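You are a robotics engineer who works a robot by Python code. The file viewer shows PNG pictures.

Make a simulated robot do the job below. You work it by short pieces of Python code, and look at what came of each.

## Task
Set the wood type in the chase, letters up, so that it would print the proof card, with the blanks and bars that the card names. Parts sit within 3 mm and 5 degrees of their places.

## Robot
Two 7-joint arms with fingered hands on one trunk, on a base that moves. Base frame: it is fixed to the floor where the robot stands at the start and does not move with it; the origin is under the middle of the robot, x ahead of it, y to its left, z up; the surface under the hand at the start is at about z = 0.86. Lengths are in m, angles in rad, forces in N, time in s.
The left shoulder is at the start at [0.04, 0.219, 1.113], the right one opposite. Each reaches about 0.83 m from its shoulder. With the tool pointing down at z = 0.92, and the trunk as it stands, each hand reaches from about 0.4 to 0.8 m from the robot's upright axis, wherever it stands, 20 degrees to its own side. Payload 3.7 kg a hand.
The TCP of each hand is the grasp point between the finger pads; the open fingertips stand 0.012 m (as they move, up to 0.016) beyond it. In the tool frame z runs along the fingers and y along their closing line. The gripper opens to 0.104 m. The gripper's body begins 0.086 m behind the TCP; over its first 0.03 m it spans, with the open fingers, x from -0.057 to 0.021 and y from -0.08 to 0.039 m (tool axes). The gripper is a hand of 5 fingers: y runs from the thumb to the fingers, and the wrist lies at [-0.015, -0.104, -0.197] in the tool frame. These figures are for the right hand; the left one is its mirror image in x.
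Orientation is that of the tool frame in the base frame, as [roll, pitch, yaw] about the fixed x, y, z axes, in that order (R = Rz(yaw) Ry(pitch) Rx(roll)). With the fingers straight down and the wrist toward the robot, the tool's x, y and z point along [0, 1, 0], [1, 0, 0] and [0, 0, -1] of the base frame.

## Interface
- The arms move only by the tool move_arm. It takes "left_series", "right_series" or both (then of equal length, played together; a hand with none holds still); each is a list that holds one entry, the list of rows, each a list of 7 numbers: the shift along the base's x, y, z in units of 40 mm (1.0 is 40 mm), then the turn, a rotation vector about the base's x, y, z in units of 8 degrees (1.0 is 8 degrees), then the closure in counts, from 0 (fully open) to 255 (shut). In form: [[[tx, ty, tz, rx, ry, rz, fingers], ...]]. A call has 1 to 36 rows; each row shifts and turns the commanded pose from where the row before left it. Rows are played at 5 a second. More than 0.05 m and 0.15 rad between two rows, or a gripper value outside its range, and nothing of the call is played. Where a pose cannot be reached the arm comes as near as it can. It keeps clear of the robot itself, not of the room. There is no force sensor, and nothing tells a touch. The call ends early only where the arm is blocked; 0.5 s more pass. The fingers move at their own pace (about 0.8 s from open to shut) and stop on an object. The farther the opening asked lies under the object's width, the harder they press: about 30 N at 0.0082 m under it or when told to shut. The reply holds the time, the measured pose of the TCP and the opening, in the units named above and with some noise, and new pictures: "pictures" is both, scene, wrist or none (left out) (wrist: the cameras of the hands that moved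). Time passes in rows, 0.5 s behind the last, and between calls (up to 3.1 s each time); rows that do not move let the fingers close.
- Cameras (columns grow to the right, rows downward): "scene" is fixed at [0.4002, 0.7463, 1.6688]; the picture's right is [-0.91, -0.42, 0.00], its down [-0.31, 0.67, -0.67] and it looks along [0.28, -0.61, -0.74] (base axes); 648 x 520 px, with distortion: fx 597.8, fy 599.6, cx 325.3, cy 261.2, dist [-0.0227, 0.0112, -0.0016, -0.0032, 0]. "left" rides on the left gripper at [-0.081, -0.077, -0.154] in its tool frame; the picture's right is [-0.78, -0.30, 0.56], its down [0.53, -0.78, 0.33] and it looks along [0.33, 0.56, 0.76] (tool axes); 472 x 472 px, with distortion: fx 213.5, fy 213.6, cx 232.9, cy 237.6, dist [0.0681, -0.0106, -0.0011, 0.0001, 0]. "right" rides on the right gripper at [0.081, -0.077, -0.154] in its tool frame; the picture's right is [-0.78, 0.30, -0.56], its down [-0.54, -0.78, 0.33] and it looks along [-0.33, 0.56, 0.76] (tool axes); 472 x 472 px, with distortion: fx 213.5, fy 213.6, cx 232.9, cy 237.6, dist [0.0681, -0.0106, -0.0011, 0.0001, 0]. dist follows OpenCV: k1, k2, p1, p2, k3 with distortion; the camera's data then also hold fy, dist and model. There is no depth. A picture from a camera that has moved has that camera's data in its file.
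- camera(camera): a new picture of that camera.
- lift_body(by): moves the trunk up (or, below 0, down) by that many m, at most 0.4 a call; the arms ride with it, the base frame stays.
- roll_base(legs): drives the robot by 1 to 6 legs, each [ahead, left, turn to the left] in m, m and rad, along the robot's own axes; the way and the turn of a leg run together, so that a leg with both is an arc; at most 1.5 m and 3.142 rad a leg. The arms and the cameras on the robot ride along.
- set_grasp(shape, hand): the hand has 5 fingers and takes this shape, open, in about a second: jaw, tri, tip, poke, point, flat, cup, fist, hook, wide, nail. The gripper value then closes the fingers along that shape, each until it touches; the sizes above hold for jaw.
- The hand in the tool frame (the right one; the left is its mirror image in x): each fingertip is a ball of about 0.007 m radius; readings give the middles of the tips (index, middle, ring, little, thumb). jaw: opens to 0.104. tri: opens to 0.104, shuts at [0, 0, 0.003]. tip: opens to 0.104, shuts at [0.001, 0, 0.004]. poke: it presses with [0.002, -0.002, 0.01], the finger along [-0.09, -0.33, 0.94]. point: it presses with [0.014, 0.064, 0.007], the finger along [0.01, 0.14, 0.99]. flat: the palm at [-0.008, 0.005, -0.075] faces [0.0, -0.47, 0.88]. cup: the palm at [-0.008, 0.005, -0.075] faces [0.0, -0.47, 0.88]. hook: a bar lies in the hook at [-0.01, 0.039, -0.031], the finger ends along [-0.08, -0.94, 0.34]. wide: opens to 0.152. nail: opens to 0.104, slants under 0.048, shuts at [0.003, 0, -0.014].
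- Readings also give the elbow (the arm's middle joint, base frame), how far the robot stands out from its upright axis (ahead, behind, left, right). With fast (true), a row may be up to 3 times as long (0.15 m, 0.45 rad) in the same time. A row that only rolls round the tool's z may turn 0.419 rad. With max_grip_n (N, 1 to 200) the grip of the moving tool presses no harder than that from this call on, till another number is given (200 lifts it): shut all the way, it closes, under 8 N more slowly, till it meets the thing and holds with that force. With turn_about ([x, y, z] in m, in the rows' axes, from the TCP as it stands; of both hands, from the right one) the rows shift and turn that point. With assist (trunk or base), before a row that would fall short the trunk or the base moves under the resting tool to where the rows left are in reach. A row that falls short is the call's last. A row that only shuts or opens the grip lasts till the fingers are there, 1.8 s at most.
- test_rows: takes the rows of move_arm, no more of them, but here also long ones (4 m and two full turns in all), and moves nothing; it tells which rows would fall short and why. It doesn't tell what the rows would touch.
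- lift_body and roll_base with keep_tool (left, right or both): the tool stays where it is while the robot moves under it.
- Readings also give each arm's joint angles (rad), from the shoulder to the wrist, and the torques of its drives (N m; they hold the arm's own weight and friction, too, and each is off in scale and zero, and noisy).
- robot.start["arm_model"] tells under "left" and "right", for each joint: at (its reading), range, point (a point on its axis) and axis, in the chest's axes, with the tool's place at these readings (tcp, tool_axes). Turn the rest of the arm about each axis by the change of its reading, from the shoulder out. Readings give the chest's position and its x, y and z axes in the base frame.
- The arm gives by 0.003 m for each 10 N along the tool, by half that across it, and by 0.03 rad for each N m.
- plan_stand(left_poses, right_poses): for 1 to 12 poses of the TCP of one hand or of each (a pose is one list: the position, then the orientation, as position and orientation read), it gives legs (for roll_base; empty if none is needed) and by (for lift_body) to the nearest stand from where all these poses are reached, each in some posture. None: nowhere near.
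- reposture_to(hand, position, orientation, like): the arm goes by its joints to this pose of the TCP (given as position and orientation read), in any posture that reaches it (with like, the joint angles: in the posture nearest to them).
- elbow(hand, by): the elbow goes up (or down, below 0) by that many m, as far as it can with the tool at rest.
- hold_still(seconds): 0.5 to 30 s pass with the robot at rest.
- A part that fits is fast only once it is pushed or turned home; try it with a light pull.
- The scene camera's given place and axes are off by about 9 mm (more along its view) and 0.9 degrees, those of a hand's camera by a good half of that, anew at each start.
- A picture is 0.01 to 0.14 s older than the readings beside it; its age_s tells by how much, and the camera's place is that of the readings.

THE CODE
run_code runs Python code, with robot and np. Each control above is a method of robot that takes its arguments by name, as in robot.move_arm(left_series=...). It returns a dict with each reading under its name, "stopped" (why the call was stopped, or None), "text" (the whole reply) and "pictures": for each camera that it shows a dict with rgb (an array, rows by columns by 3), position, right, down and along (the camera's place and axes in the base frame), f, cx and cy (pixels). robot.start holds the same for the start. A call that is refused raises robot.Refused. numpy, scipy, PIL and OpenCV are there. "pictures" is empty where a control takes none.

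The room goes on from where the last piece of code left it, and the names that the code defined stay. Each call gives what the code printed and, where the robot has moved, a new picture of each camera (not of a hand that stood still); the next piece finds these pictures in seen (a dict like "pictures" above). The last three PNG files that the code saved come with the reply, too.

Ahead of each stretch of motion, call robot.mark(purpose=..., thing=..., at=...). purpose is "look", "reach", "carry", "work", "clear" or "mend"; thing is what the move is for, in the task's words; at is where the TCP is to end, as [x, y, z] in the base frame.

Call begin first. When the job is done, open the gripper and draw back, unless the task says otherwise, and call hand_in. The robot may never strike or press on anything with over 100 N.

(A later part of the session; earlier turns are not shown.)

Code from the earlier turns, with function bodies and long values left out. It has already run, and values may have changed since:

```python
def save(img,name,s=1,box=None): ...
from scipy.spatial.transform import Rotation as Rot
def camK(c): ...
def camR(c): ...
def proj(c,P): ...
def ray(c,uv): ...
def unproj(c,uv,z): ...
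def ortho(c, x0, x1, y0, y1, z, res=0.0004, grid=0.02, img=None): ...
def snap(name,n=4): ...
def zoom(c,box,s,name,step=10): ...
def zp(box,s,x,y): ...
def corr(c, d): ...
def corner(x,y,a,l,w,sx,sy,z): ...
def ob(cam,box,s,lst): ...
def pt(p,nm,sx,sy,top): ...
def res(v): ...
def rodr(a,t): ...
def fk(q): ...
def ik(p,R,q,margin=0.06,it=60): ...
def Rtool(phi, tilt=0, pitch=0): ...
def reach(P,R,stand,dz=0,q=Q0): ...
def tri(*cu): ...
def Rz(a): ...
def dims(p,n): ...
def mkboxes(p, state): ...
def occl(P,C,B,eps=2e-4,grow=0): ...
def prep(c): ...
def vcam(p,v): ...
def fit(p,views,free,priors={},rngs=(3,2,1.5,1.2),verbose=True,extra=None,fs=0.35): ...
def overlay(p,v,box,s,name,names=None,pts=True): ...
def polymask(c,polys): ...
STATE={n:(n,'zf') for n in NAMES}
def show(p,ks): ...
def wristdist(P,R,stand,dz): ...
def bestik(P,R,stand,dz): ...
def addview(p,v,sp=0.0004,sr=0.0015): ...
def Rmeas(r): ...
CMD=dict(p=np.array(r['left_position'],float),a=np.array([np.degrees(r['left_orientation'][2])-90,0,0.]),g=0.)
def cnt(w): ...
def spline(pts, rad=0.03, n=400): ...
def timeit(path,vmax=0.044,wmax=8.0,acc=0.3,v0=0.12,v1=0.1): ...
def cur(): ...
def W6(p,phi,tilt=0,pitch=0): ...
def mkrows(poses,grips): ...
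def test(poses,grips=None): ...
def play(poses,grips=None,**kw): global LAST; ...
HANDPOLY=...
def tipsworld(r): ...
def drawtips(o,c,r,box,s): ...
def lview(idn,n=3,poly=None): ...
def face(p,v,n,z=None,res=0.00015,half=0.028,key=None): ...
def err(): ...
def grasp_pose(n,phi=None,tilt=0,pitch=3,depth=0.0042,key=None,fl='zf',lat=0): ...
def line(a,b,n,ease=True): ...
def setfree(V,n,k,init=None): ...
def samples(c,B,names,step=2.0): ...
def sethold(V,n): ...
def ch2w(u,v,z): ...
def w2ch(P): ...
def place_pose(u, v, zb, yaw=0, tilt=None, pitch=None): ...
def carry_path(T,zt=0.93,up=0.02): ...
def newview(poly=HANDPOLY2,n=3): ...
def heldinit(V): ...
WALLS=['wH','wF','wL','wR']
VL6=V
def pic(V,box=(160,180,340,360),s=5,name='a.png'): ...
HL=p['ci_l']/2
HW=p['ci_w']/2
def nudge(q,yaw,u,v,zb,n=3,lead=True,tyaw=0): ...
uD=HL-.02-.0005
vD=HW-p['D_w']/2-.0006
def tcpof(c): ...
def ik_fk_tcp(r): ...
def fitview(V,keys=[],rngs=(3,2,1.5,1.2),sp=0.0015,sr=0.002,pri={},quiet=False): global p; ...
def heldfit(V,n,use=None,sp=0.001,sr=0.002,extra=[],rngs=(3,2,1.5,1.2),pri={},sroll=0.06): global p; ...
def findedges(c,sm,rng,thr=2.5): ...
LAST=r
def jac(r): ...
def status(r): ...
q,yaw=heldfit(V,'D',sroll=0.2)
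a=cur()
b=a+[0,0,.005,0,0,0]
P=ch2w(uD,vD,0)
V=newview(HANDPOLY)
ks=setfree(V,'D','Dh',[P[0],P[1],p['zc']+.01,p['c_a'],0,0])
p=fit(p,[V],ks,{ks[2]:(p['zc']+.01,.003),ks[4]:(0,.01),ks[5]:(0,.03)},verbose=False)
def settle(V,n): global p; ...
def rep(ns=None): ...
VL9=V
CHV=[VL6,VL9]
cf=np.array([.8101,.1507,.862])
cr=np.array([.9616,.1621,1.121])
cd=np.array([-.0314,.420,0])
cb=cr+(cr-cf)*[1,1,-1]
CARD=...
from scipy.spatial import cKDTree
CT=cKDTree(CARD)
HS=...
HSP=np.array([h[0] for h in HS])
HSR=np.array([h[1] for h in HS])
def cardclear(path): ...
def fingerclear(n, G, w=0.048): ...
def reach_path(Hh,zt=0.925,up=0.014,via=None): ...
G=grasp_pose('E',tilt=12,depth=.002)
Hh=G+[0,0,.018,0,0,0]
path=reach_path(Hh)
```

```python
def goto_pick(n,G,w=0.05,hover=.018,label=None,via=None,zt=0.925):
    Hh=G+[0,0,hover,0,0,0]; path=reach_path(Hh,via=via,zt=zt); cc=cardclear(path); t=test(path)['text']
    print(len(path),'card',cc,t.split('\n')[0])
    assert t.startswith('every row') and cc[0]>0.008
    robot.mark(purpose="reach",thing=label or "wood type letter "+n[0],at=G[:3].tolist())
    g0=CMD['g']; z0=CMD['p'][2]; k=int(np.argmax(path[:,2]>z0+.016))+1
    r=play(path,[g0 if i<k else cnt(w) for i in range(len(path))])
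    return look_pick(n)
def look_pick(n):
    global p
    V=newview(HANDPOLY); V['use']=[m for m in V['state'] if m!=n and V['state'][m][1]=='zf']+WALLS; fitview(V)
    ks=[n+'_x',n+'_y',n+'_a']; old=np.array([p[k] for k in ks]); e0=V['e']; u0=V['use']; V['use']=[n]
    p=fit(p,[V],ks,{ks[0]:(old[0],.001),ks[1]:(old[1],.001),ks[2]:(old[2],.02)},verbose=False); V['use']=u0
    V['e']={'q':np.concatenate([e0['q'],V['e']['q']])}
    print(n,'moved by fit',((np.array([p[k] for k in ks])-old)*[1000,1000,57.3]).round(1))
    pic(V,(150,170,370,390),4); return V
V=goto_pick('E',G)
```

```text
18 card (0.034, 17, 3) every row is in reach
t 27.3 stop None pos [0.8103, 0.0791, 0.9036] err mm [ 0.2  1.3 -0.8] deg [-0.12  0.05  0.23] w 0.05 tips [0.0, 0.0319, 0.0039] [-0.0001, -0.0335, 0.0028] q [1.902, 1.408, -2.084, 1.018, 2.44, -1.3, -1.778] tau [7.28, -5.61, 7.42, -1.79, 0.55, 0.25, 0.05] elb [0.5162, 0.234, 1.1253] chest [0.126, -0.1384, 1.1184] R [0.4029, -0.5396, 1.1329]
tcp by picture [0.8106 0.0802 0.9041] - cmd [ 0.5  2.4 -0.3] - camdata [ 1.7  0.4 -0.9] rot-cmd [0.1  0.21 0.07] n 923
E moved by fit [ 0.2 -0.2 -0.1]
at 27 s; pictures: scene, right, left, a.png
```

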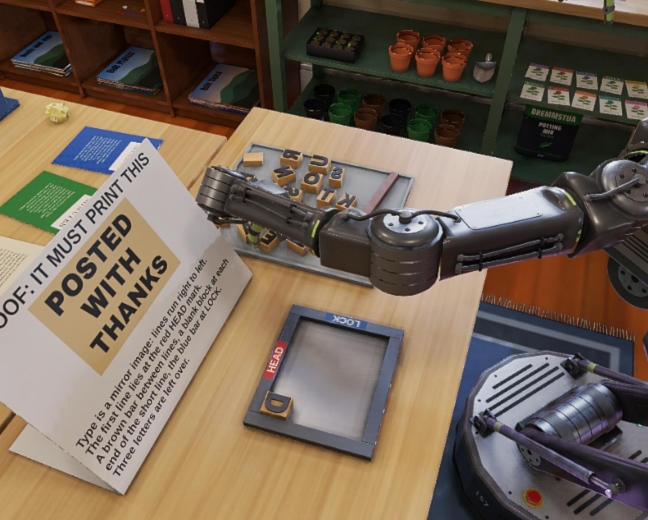

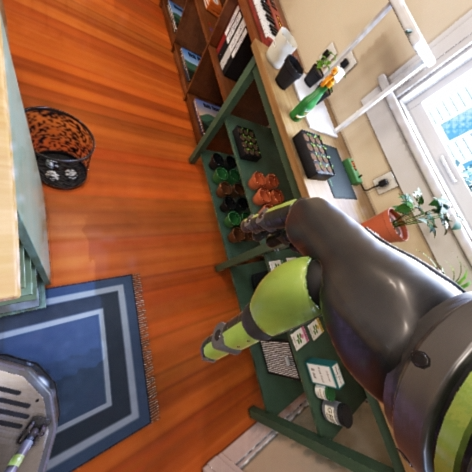

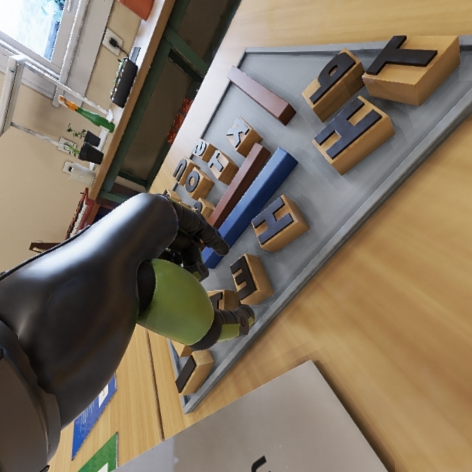

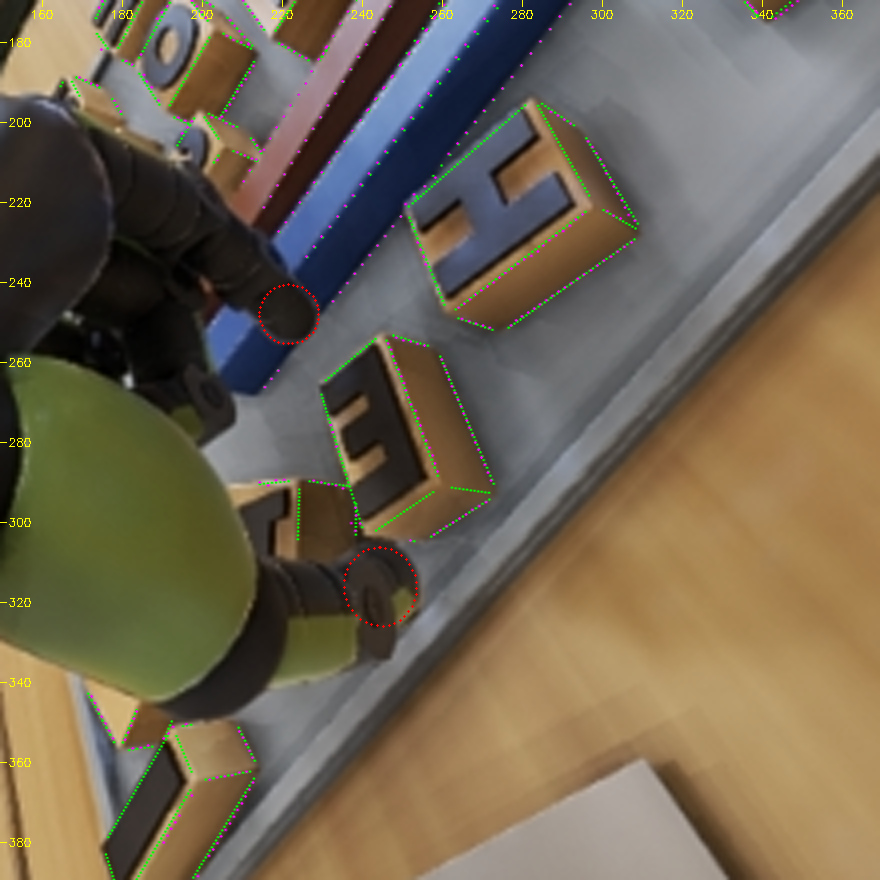

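```python
def descend(n,G,V,gain=0.7):
    Gc=G.copy(); Gc[:3]-=gain*(V['tcp']-CMD['p'])
    play(line(cur(),Gc,3))
    V=newview(HANDPOLY); V['use']=[m for m in V['state'] if V['state'][m][1]=='zf']+WALLS; fitview(V)
    e=(V['tcp']-G[:3]); print('off the grasp pose (tool x,y; up) mm',(e@Rz(np.radians(G[3]))*1000)[[1,0,2]].round(1)); return V,e
def close(n,e=None,N=8):
    global p
    a=cur()
    if e is not None and (e[2]>0.0008 or e[2]<-0.0015):
        a[2]-=e[2]; play([a,a],[CMD['g'],255],max_grip_n=N)
    else: play([a],255,max_grip_n=N)
    V=newview(); V['use']=[m for m in V['state'] if m!=n and V['state'][m][1]=='zf']+WALLS; fitview(V)
    k=n+'h'; V['state'][n]=(k,'zf'); ks=[k+'_x',k+'_y',k+'_a']
    for a_,b_ in zip(ks,('_x','_y','_a')): p[a_]=p[n+b_]
    d=(np.array([p[ks[0]],p[ks[1]],0])-V['tcp'])@Rz(np.radians(CMD['a'][0])); s=Rz(np.radians(CMD['a'][0]))@[d[0],0,0]; p[ks[0]]-=s[0]; p[ks[1]]-=s[1]
    e0=V['e']; V['use']=[n]; p=fit(p,[V],ks,{x:(p[x],.002 if x[-1]!='a' else .04) for x in ks},verbose=False,rngs=(2.5,2,1.5,1.2)); V['e']={'q':np.concatenate([e0['q'],V['e']['q']])}
    V['use']=None; sethold(V,n); del STATE[n]; print('yaw to hand %.1f'%((np.degrees(p[ks[2]])-CMD['a'][0]+45)%90-45)); pic(V); return V
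G=grasp_pose('E',tilt=12,depth=.002)
V,e=descend('E',G,V)
assert np.abs(e).max()<.0035
V=close('E',e); PICKV=[V]
```

```text
t 28.3 stop None pos [0.8102, 0.0752, 0.8855] err mm [ 0.3 -0.7 -1.2] deg [-0.11  0.1  -0.14] w 0.05 tips [0.0, 0.0319, 0.0039] [-0.0001, -0.0335, 0.0028] q [1.845, 1.396, -2.086, 1.012, 2.48, -1.267, -1.82] tau [6.83, -4.71, 7.25, -2.13, 0.53, 0.21, 0.06] elb [0.5178, 0.2322, 1.1199] chest [0.1261, -0.1384, 1.1184] R [0.403, -0.5396, 1.1329]
tcp by picture [0.8099 0.0771 0.8863] - cmd [-0.   1.1 -0.4] - camdata [0.5 0.3 0.1] rot-cmd [ 0.1   0.28 -0.33] n 994
off the grasp pose (tool x,y; up) mm [-0.3  0.7 -0.2]
t 29.4 stop None pos [0.8103, 0.0754, 0.8857] err mm [ 0.4 -0.5 -1. ] deg [-0.17  0.06 -0.15] w 0.0366 tips [0.0, 0.0248, 0.0037] [0.0, -0.0263, 0.0032] q [1.845, 1.398, -2.086, 1.012, 2.48, -1.267, -1.82] tau [6.87, -5.07, 7.47, -2.21, 0.64, 0.16, 0.04] elb [0.5178, 0.2322, 1.1199] chest [0.1261, -0.1384, 1.1184] R [0.403, -0.5396, 1.1329]
tcp by picture [0.81   0.0772 0.8865] - cmd [ 0.   1.3 -0.1] - camdata [0.5 0.4 0.1] rot-cmd [ 0.09  0.27 -0.3 ] n 936
held E [-1.2 -0.2 11.4]
yaw to hand -0.3
at 29 s; pictures: scene, left, a.png
```

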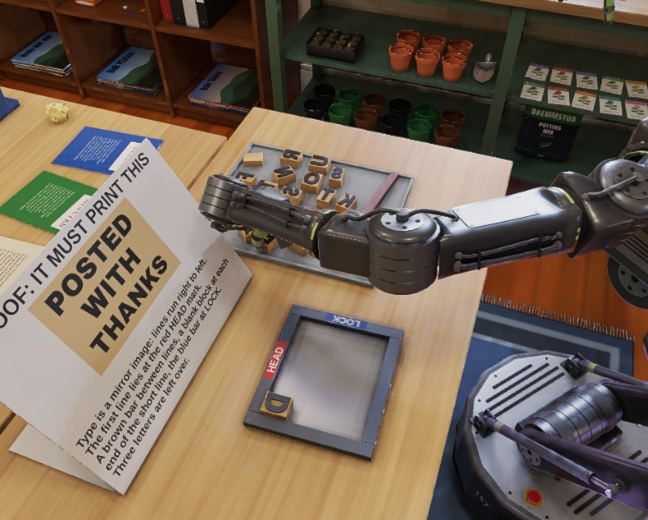

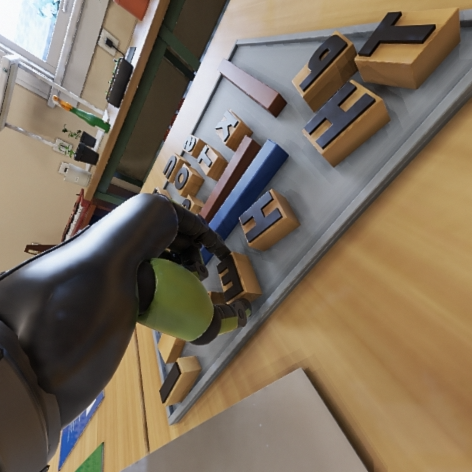

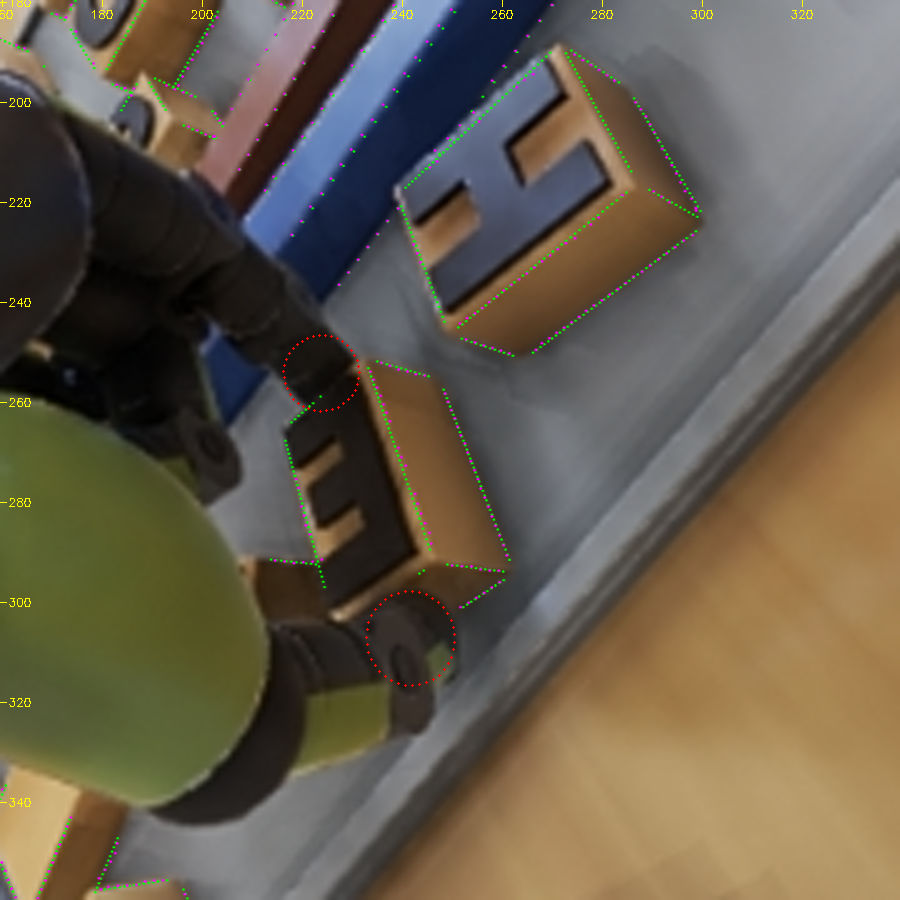

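```python
def carry(n,u,v,zb,du=-.0035,dv=-.004,zh=.009,zt=.932,yaw=0,label=None,T=None,use=None):
    if T is None: T=place_pose(u+du,v+dv,zh,yaw)
    path=carry_path(T,zt,0.024); cc=cardclear(path); t=test(path)['text']; print(len(path),'card',cc,t.split('\n')[0],T[3:].round(1))
    assert t.startswith('every row') and cc[0]>0.008
    robot.mark(purpose="carry",thing=label or "wood type letter "+n[0],at=place_pose(u,v,zb,yaw)[:3].tolist())
    play(path,255); return look_place(n)
def chaseuse(V,n): return [m for m in V['state'] if m!=n and V['state'][m][1]=='zc']+WALLS
def look_place(n,sroll=0.06,free=()):
    V=newview(); ex=[STATE[m][0]+s for m in free for s in('_x','_y','_a')]
    q,yaw=heldfit(V,n,use=chaseuse(V,n),sroll=sroll,extra=ex,pri={k:(p[k],.001 if k[-1]!='a' else .02) for k in ex}); pic(V); return V,q,yaw
U1=HL-.02-.0004
vE=HW-.0006-p['D_w']-.00015-p['E_w']/2
V,q,yaw=carry('E',U1,vE,.004,dv=-.005); print(U1,vE)
```

```text
18 card (0.032, 0, 3) every row is in reach [ 7.4 11.7  3. ]
t 33.9 stop None pos [0.643, 0.3423, 0.8918] err mm [ 0.1  2.1 -0.4] deg [ 0.11 -0.21 -0.32] w 0.035 tips [-0.0005, 0.0247, 0.0043] [0.0, -0.0263, 0.0032] q [1.888, 2.403, -1.724, 1.93, 1.002, -1.08, 0.258] tau [-4.98, -4.81, 8.86, -0.07, -0.49, 0.7, -0.02] elb [0.2419, 0.3235, 1.0391] chest [0.124, -0.1386, 1.1175] R [0.4011, -0.54, 1.1334]
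tcp by picture [0.6427 0.3434 0.8918] - cmd [-0.2  3.2 -0.4] - camdata [ 0.  -0.4  0.1] rot-cmd [ 0.11  0.02 -0.27] n 160
held E [-1.3 -0.4 11.4]
in chase u,v,foot mm [53.03 46.56  8.62] yaw -0.1 pitch -0.0 roll -0.3 sd [ 0.3  0.4  0.5 12.2 11.3 43.6]
0.05648277820966646 0.048467133940212556
at 34 s; pictures: scene, left, a.png
```

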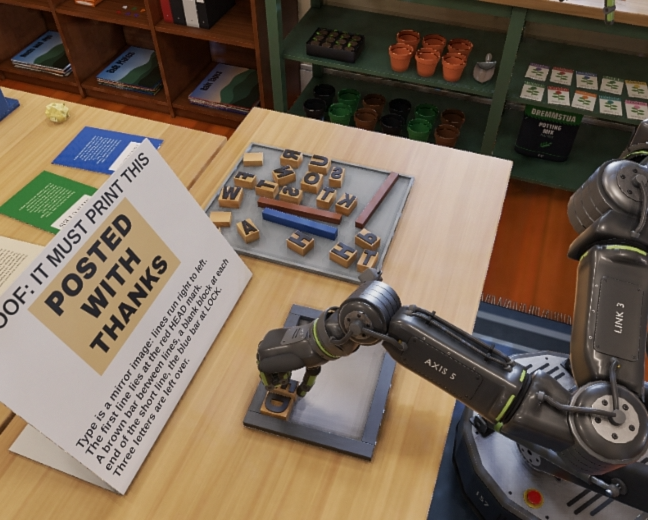

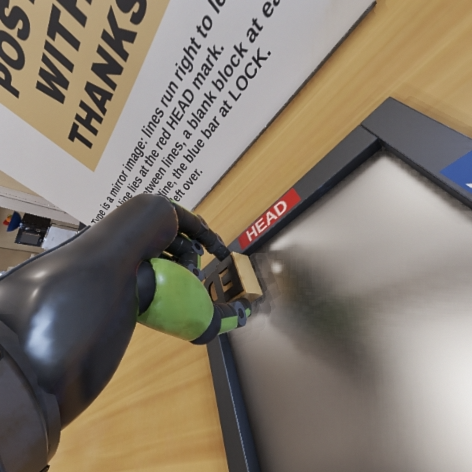

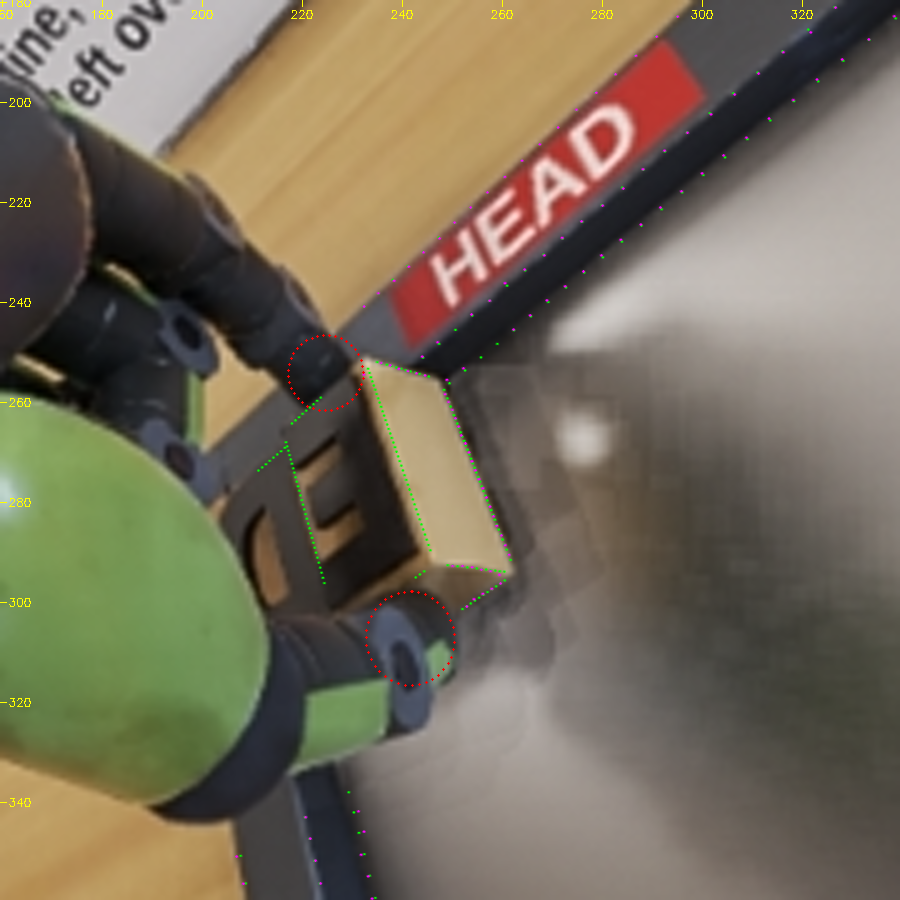

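```python
r=play(nudge(q,yaw,U1,vE,.0045,n=3)); V,q,yaw=look_place('E',0.1)
```

```text
t 34.7 stop None pos [0.6449, 0.3449, 0.8877] err mm [-1.2  2.4 -0.3] deg [-0.08 -0.07 -0.4 ] w 0.035 tips [-0.0005, 0.0247, 0.0043] [0.0, -0.0263, 0.0032] q [1.89, 2.396, -1.737, 1.916, 0.998, -1.072, 0.26] tau [-4.23, -4.98, 8.74, -0.03, -0.59, 0.75, 0.08] elb [0.2444, 0.3277, 1.0407] chest [0.124, -0.1385, 1.1175] R [0.4011, -0.5399, 1.1334]
tcp by picture [0.6453 0.3423 0.8885] - cmd [-0.8 -0.2  0.5] - camdata [ 0.5 -0.3  1. ] rot-cmd [ 0.03 -0.07 -0.32] n 156
held E [-1.2 -0.4 11.4]
in chase u,v,foot mm [55.44 45.21  5.33] yaw -0.1 pitch -0.1 roll -0.7 sd [ 0.3  0.4  0.5 12.  11.3 52.1]
at 35 s; pictures: scene, left, a.png
```

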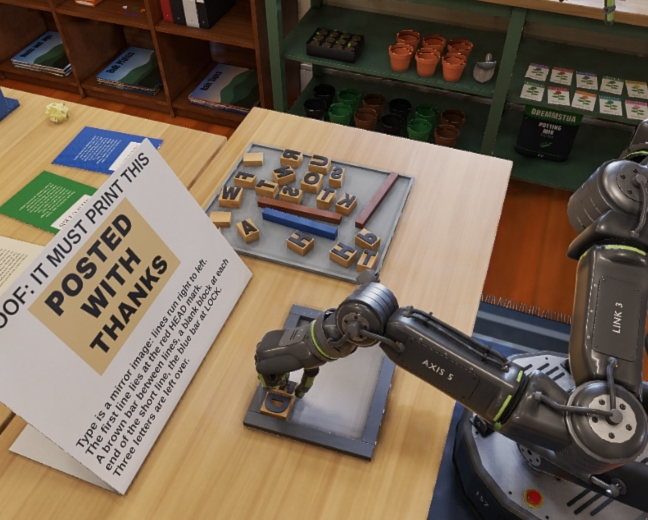

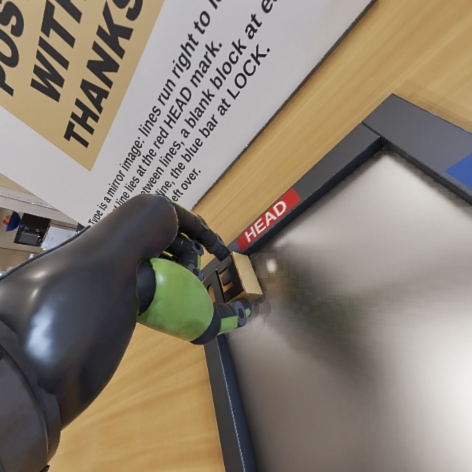

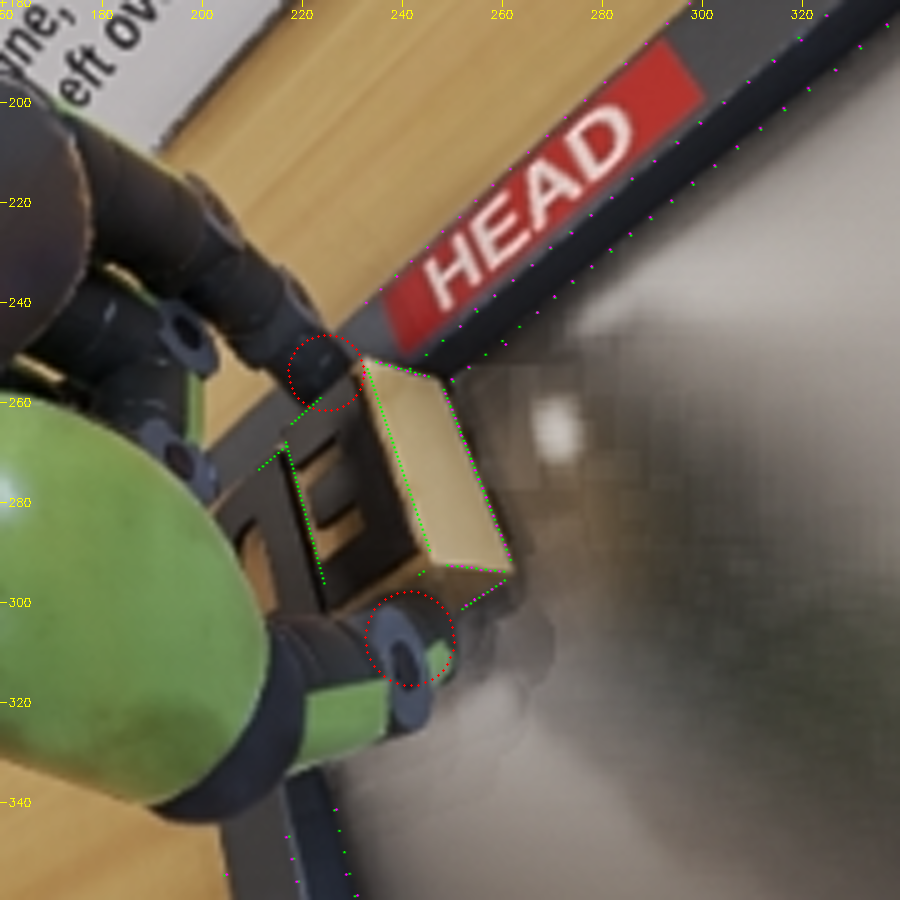

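```python
r=play(nudge(q,yaw,U1,vE,.0045,n=2)); V,q,yaw=look_place('E',0.1)
```

```text
t 35.5 stop None pos [0.6457, 0.3466, 0.8871] err mm [-1.   0.7 -0.1] deg [ 0.03 -0.05 -0.34] w 0.0347 tips [-0.0005, 0.0247, 0.0043] [-0.0005, -0.0259, 0.0031] q [1.888, 2.395, -1.735, 1.906, 1.005, -1.066, 0.25] tau [-4.34, -4.67, 8.59, -0.92, -0.9, 1.05, -0.03] elb [0.2469, 0.3263, 1.04] chest [0.1237, -0.1389, 1.1175] R [0.4008, -0.5402, 1.1333]
tcp by picture [0.6461 0.3453 0.888 ] - cmd [-0.6 -0.5  0.8] - camdata [ 0.7 -0.4  1.2] rot-cmd [-0.03 -0.06 -0.43] n 160
held E [-2.  -1.  11.3]
in chase u,v,foot mm [56.05 47.36  4.77] yaw -0.0 pitch -0.1 roll -1.5 sd [ 0.3  0.4  0.5 12.1 11.3 57.7]
at 36 s; pictures: scene, a.png
```

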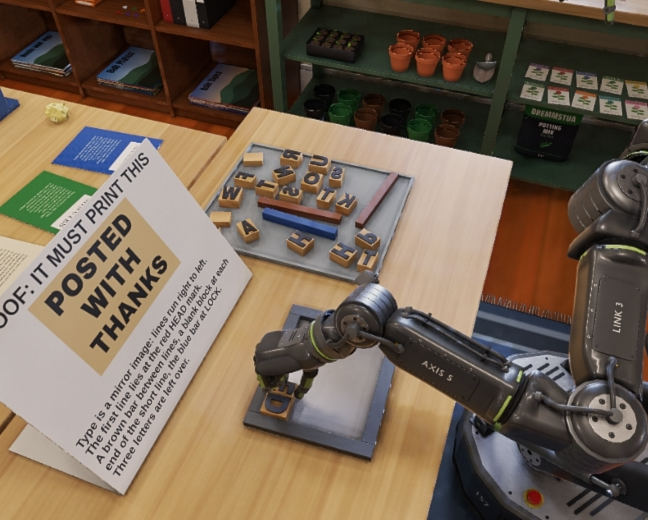

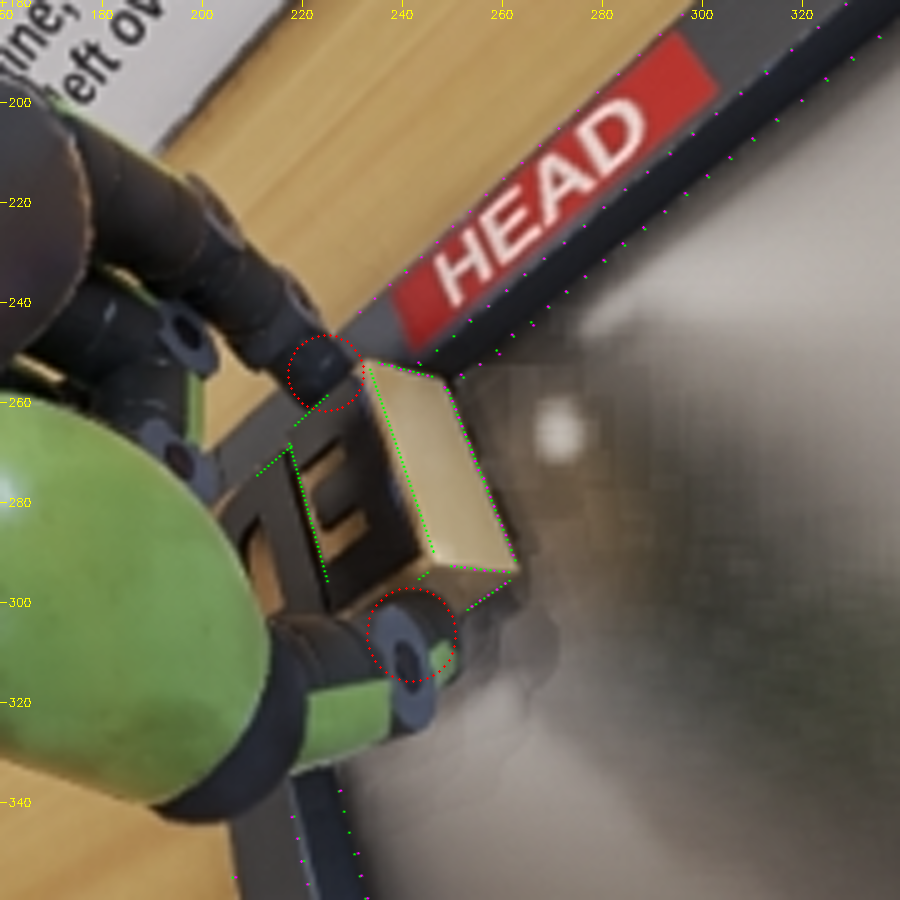

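```python
def release(n,w=.044,label=None,dz=0):
    robot.mark(purpose="clear",thing=label or "wood type letter "+n[0],at=(CMD['p']+[0,0,0.03]).tolist())
    a=cur(); a[2]+=dz; play([a],cnt(w))
    V=newview(HANDPOLY); V['use']=chaseuse(V,n); fitview(V); e0=V['e']; settle(V,n); V['e']={'q':np.concatenate([e0['q'],V['e']['q']])}; V['use']=chaseuse(V,'')
    pic(V); CHV.append(V); return V
V=release('E')
```

```text
t 36.8 stop None pos [0.6466, 0.3465, 0.8875] err mm [-0.1  0.6  0.3] deg [ 0.22 -0.14 -0.3 ] w 0.0444 tips [-0.0003, 0.0293, 0.0043] [-0.0004, -0.0302, 0.0031] q [1.89, 2.396, -1.737, 1.906, 1.004, -1.065, 0.25] tau [-4.52, -4.79, 8.88, 0.17, -0.52, 0.67, 0.06] elb [0.2444, 0.3253, 1.037] chest [0.124, -0.1386, 1.1175] R [0.4011, -0.54, 1.1334]
tcp by picture [0.6458 0.3449 0.8886] - cmd [-0.9 -1.   1.4] - camdata [ 0.1 -1.1  0.7] rot-cmd [-0.01 -0.1  -0.39] n 161
E u 56.6 (76.5..36.7) v 47.6 (59.7..35.6) yaw -0.7
at 37 s; pictures: scene, left, a.png
```

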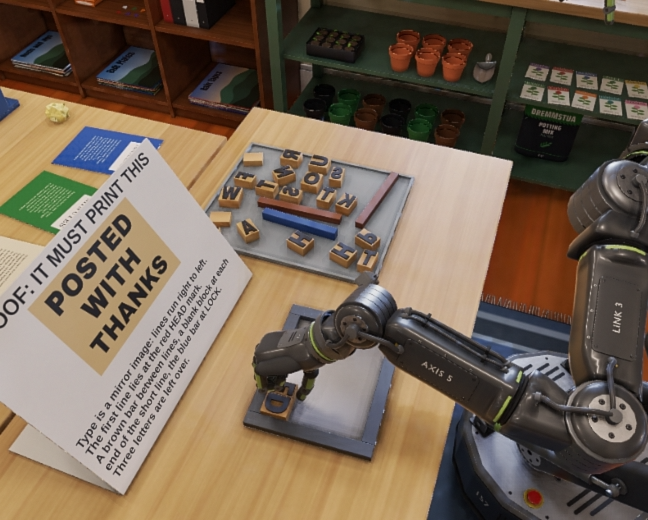

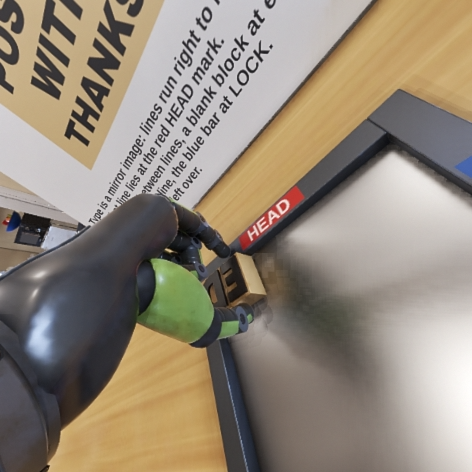

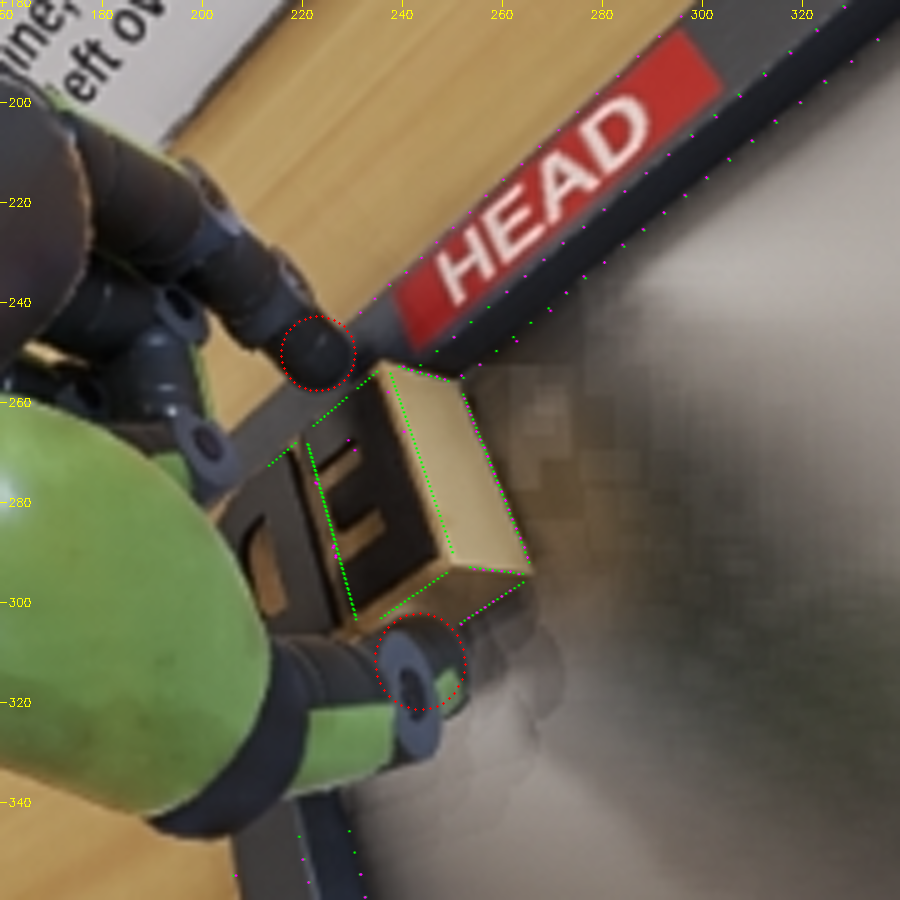

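```python
G=grasp_pose('T2',depth=.002); V=goto_pick('T2',G,w=.048)
```

```text
16 card (0.1, 7, 0) every row is in reach
t 41.0 stop None pos [0.7627, -0.0756, 0.9062] err mm [-0.1 -2.3  1.7] deg [0.1  0.23 0.09] w 0.047 tips [0.0001, 0.0303, 0.0042] [0.0011, -0.0322, 0.0036] q [1.792, 1.306, -1.925, 1.389, 2.265, -1.047, -1.089] tau [9.16, -3.14, 8.53, -1.49, 0.41, 0.39, 0.01] elb [0.5417, 0.2062, 1.1286] chest [0.1256, -0.1394, 1.1187] R [0.4025, -0.5384, 1.1337]
tcp by picture [ 0.7624 -0.0736  0.9063] - cmd [-0.4 -0.3  1.8] - camdata [ 0.5 -0.9  0.5] rot-cmd [0.03 0.04 0.14] n 824
T2 moved by fit [-0.1 -0.1 -0. ]
at 41 s; pictures: scene, left, a.png
```

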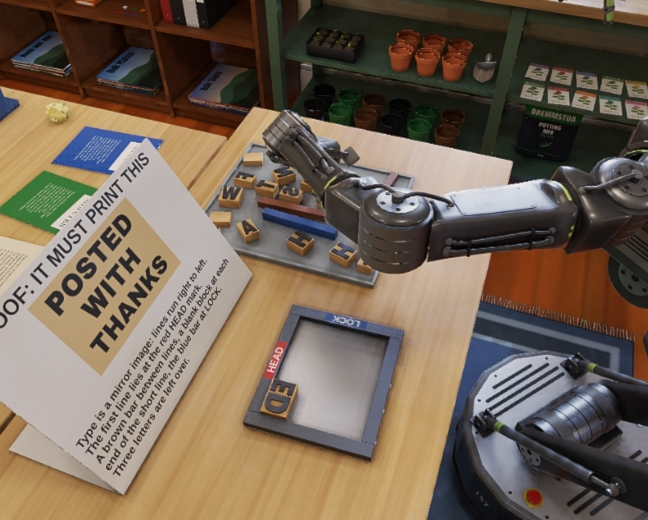

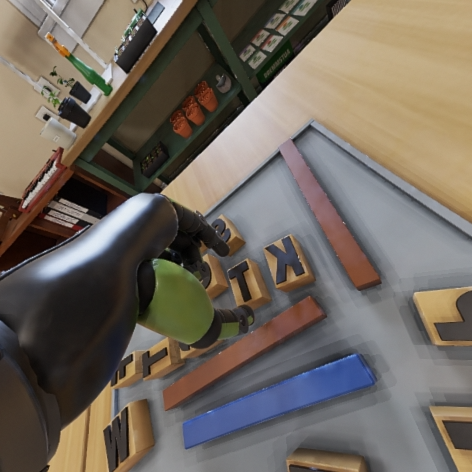

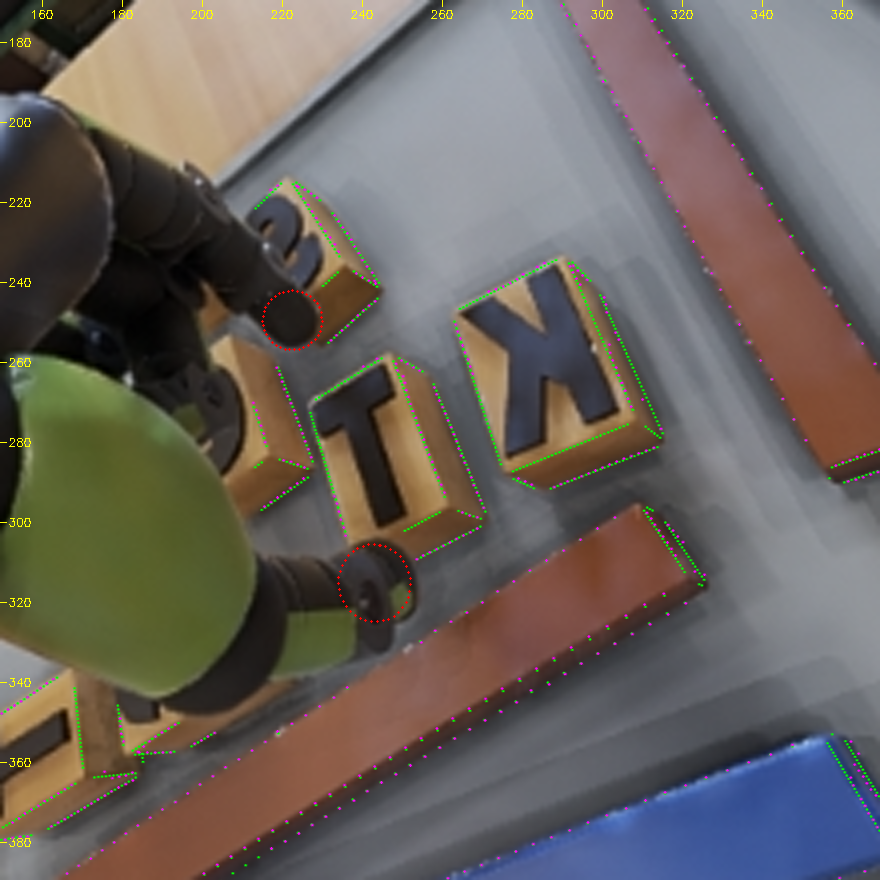

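```python
def pick(n,G,V,tol=.003):
    V,e=descend(n,G,V); assert np.abs(e[:2]).max()<tol and abs(e[2])<.0045
    V=close(n,e); PICKV.append(V); assert LAST['left_gripper_width']>dims(p,n)[1 if n[0]=='b' else 0]-.008
    return V
def edge_right(m):
    k=STATE[m][0]; return w2ch([p[k+'_x'],p[k+'_y'],0])[1]-dims(p,m)[1]/2
V=pick('T2',grasp_pose('T2',depth=.002),V); pic(V,name='b.png')
U1=.0564; vT=edge_right('E')-p['T_w']/2
V,q,yaw=carry('T2',U1,vT,.004,dv=-.006); print(U1,vT)
```

```text
t 41.9 stop None pos [0.7634, -0.073, 0.8862] err mm [0.4 0.2 1. ] deg [0.1  0.23 0.13] w 0.047 tips [0.0001, 0.0303, 0.0042] [0.0011, -0.0322, 0.0036] q [1.738, 1.302, -1.925, 1.377, 2.285, -1.009, -1.131] tau [8.97, -3.01, 8.55, -1.91, 0.41, 0.43, 0.0] elb [0.5399, 0.2029, 1.1265] chest [0.1256, -0.1395, 1.1187] R [0.4026, -0.5385, 1.1337]
tcp by picture [ 0.7631 -0.0719  0.886 ] - cmd [0.1 1.3 0.8] - camdata [0.7 0.  0.6] rot-cmd [0.08 0.1  0.14] n 772
off the grasp pose (tool x,y; up) mm [ 0.4 -1.5 -0.5]
t 43.2 stop None pos [0.7636, -0.0731, 0.8852] err mm [ 0.6  0.1 -0. ] deg [0.1  0.23 0.13] w 0.0377 tips [-0.0006, 0.0248, 0.0038] [0.0002, -0.0249, 0.0031] q [1.737, 1.3, -1.925, 1.375, 2.286, -1.009, -1.133] tau [8.94, -2.99, 8.36, -1.68, 0.46, 0.36, 0.05] elb [0.5399, 0.2029, 1.1265] chest [0.1255, -0.1394, 1.1187] R [0.4025, -0.5384, 1.1337]
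tcp by picture [ 0.7635 -0.0719  0.8855] - cmd [0.4 1.3 0.3] - camdata [1.6 0.2 0.9] rot-cmd [0.1  0.09 0.18] n 714
held T2 [-0.9  0.3 10.4]
yaw to hand -0.5
17 card (0.103, 7, 6) every row is in reach [ 8.2 -0.1  2.9]
t 47.8 stop None pos [0.6429, 0.3178, 0.8917] err mm [-2.7  2.1  0.6] deg [-0.19 -0.08 -0.04] w 0.0376 tips [-0.0006, 0.0248, 0.0038] [0.0002, -0.0249, 0.0031] q [1.923, 2.424, -1.716, 1.899, 1.183, -1.059, 0.257] tau [-4.49, -5.73, 8.61, 0.07, -0.33, 0.83, 0.09] elb [0.2356, 0.3211, 1.0344] chest [0.125, -0.1371, 1.1187] R [0.4016, -0.5379, 1.1329]
tcp by picture [0.6432 0.3191 0.8918] - cmd [-2.4  3.4  0.6] - camdata [0.4 1.  0.3] rot-cmd [-0.04 -0.05 -0.27] n 137
held T2 [-0.8 -0.  10.4]
in chase u,v,foot mm [50.63 20.51  9.65] yaw -0.5 pitch -0.1 roll -1.7 sd [ 0.3  0.3  0.5 10.6 11.4 13.1]
0.0564 0.022734842653916412
at 48 s; pictures: scene, left, b.png, a.png
```

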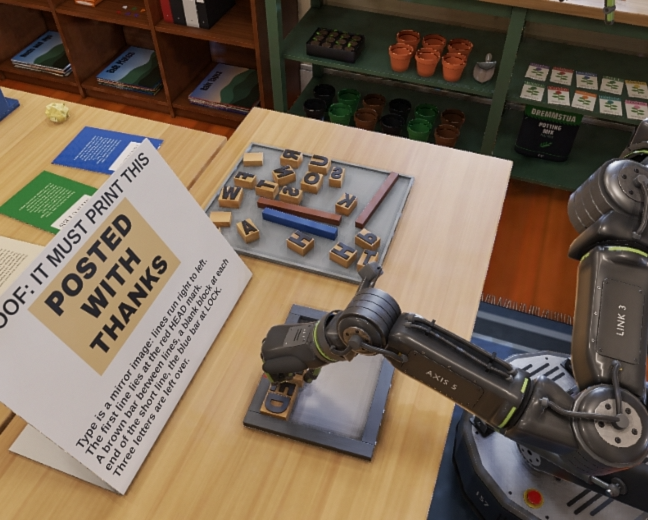

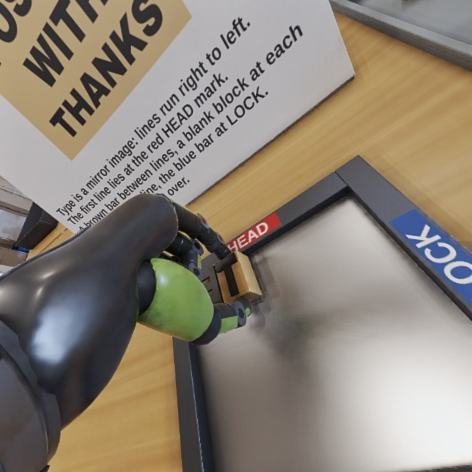

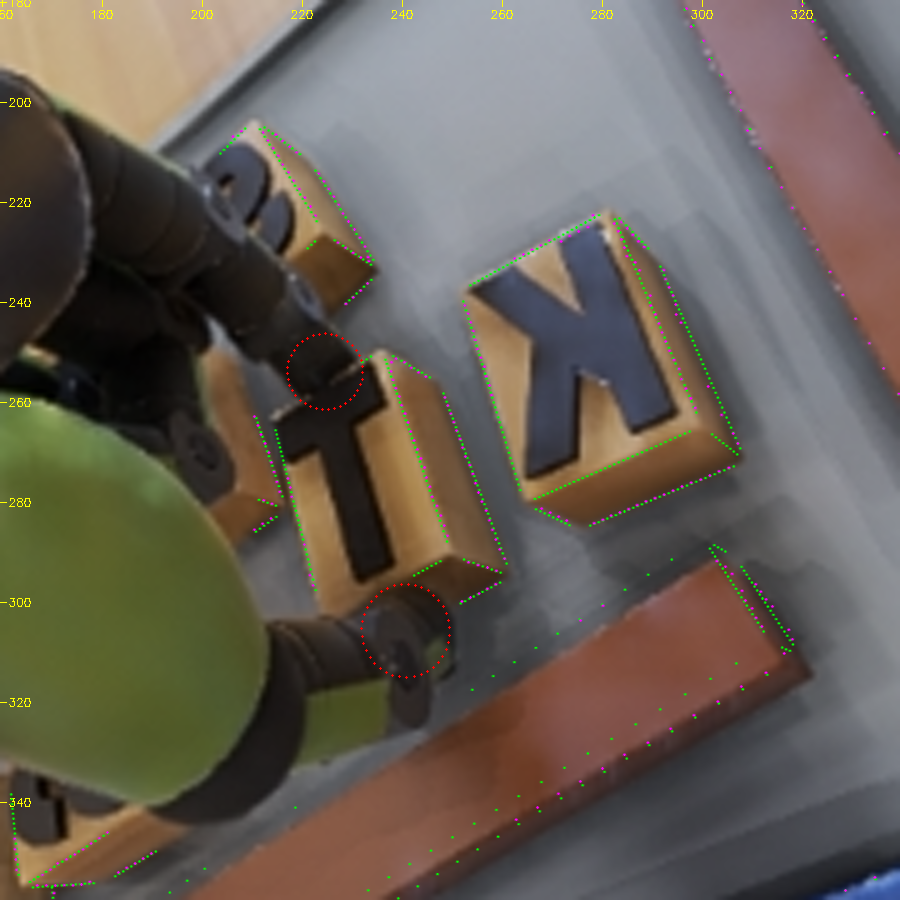

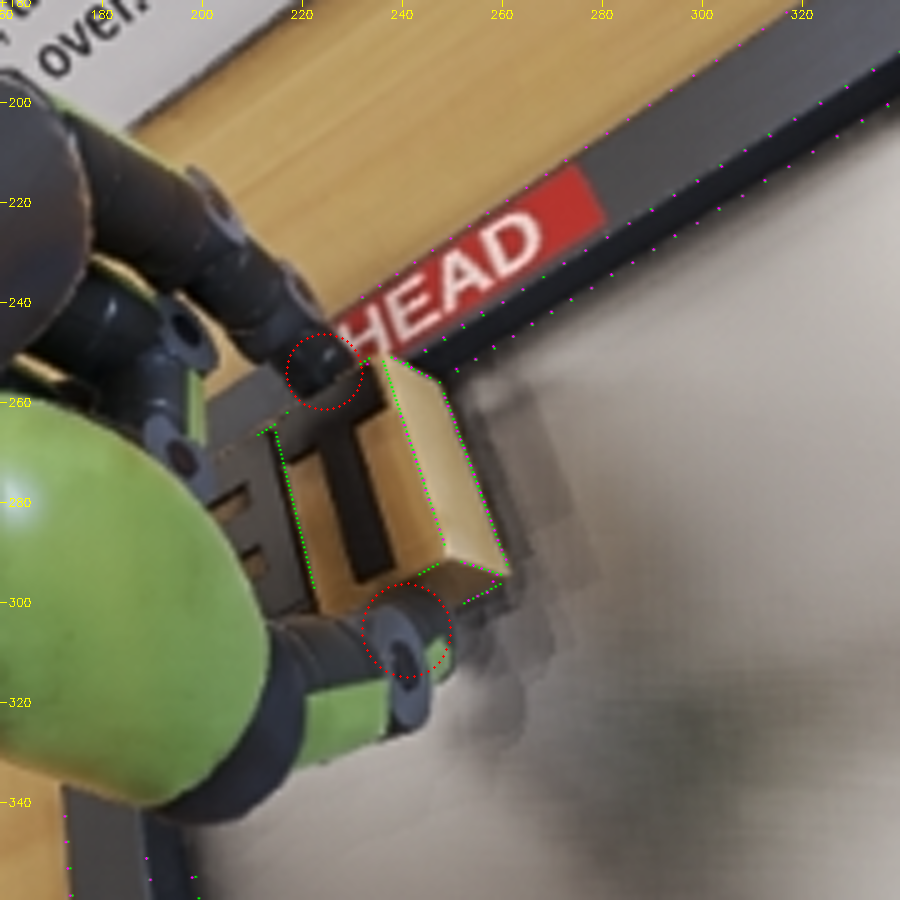

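```python
def home(n,V,q,yaw,u,v,zb,lag=(.0007,.0007),rows=3,**kw):
    d=Rz(p['c_a'])@(np.array([u,v,zb])-q); a=cur(); b=a.copy()
    b[:2]=(V['tcp']+d)[:2]+(Rz(p['c_a'])@[*lag,0])[:2]; b[2]+=d[2]-0.0004
    if abs(yaw+.4)>1.0: b[3]-=yaw+.4
    play(line(a,b,rows)); return look_place(n,0.1,**kw)
V,q,yaw=home('T2',V,q,yaw,U1,vT,.0052); print(U1,vT)
```

```text
t 48.7 stop None pos [0.6485, 0.3231, 0.8873] err mm [-0.7  0.3  1. ] deg [-0.14 -0.02 -0.27] w 0.0369 tips [-0.0012, 0.024, 0.004] [-0.0005, -0.0262, 0.003] q [1.936, 2.41, -1.723, 1.864, 1.192, -1.056, 0.234] tau [-4.83, -5.05, 9.1, -1.17, -0.92, 0.92, -0.08] elb [0.2417, 0.3243, 1.0294] chest [0.1243, -0.1391, 1.1176] R [0.4009, -0.5392, 1.1331]
tcp by picture [0.6485 0.3247 0.8873] - cmd [-0.7  1.9  1. ] - camdata [0.3 1.2 1.2] rot-cmd [-0.12  0.01 -0.24] n 133
held T2 [-1.9 -0.5 10.4]
in chase u,v,foot mm [56.22 24.33  5.14] yaw -0.1 pitch -0.0 roll -2.6 sd [ 0.3  0.3  0.5 10.8 11.4 13.3]
0.0564 0.022734842653916412
at 49 s; pictures: scene, left, a.png
```

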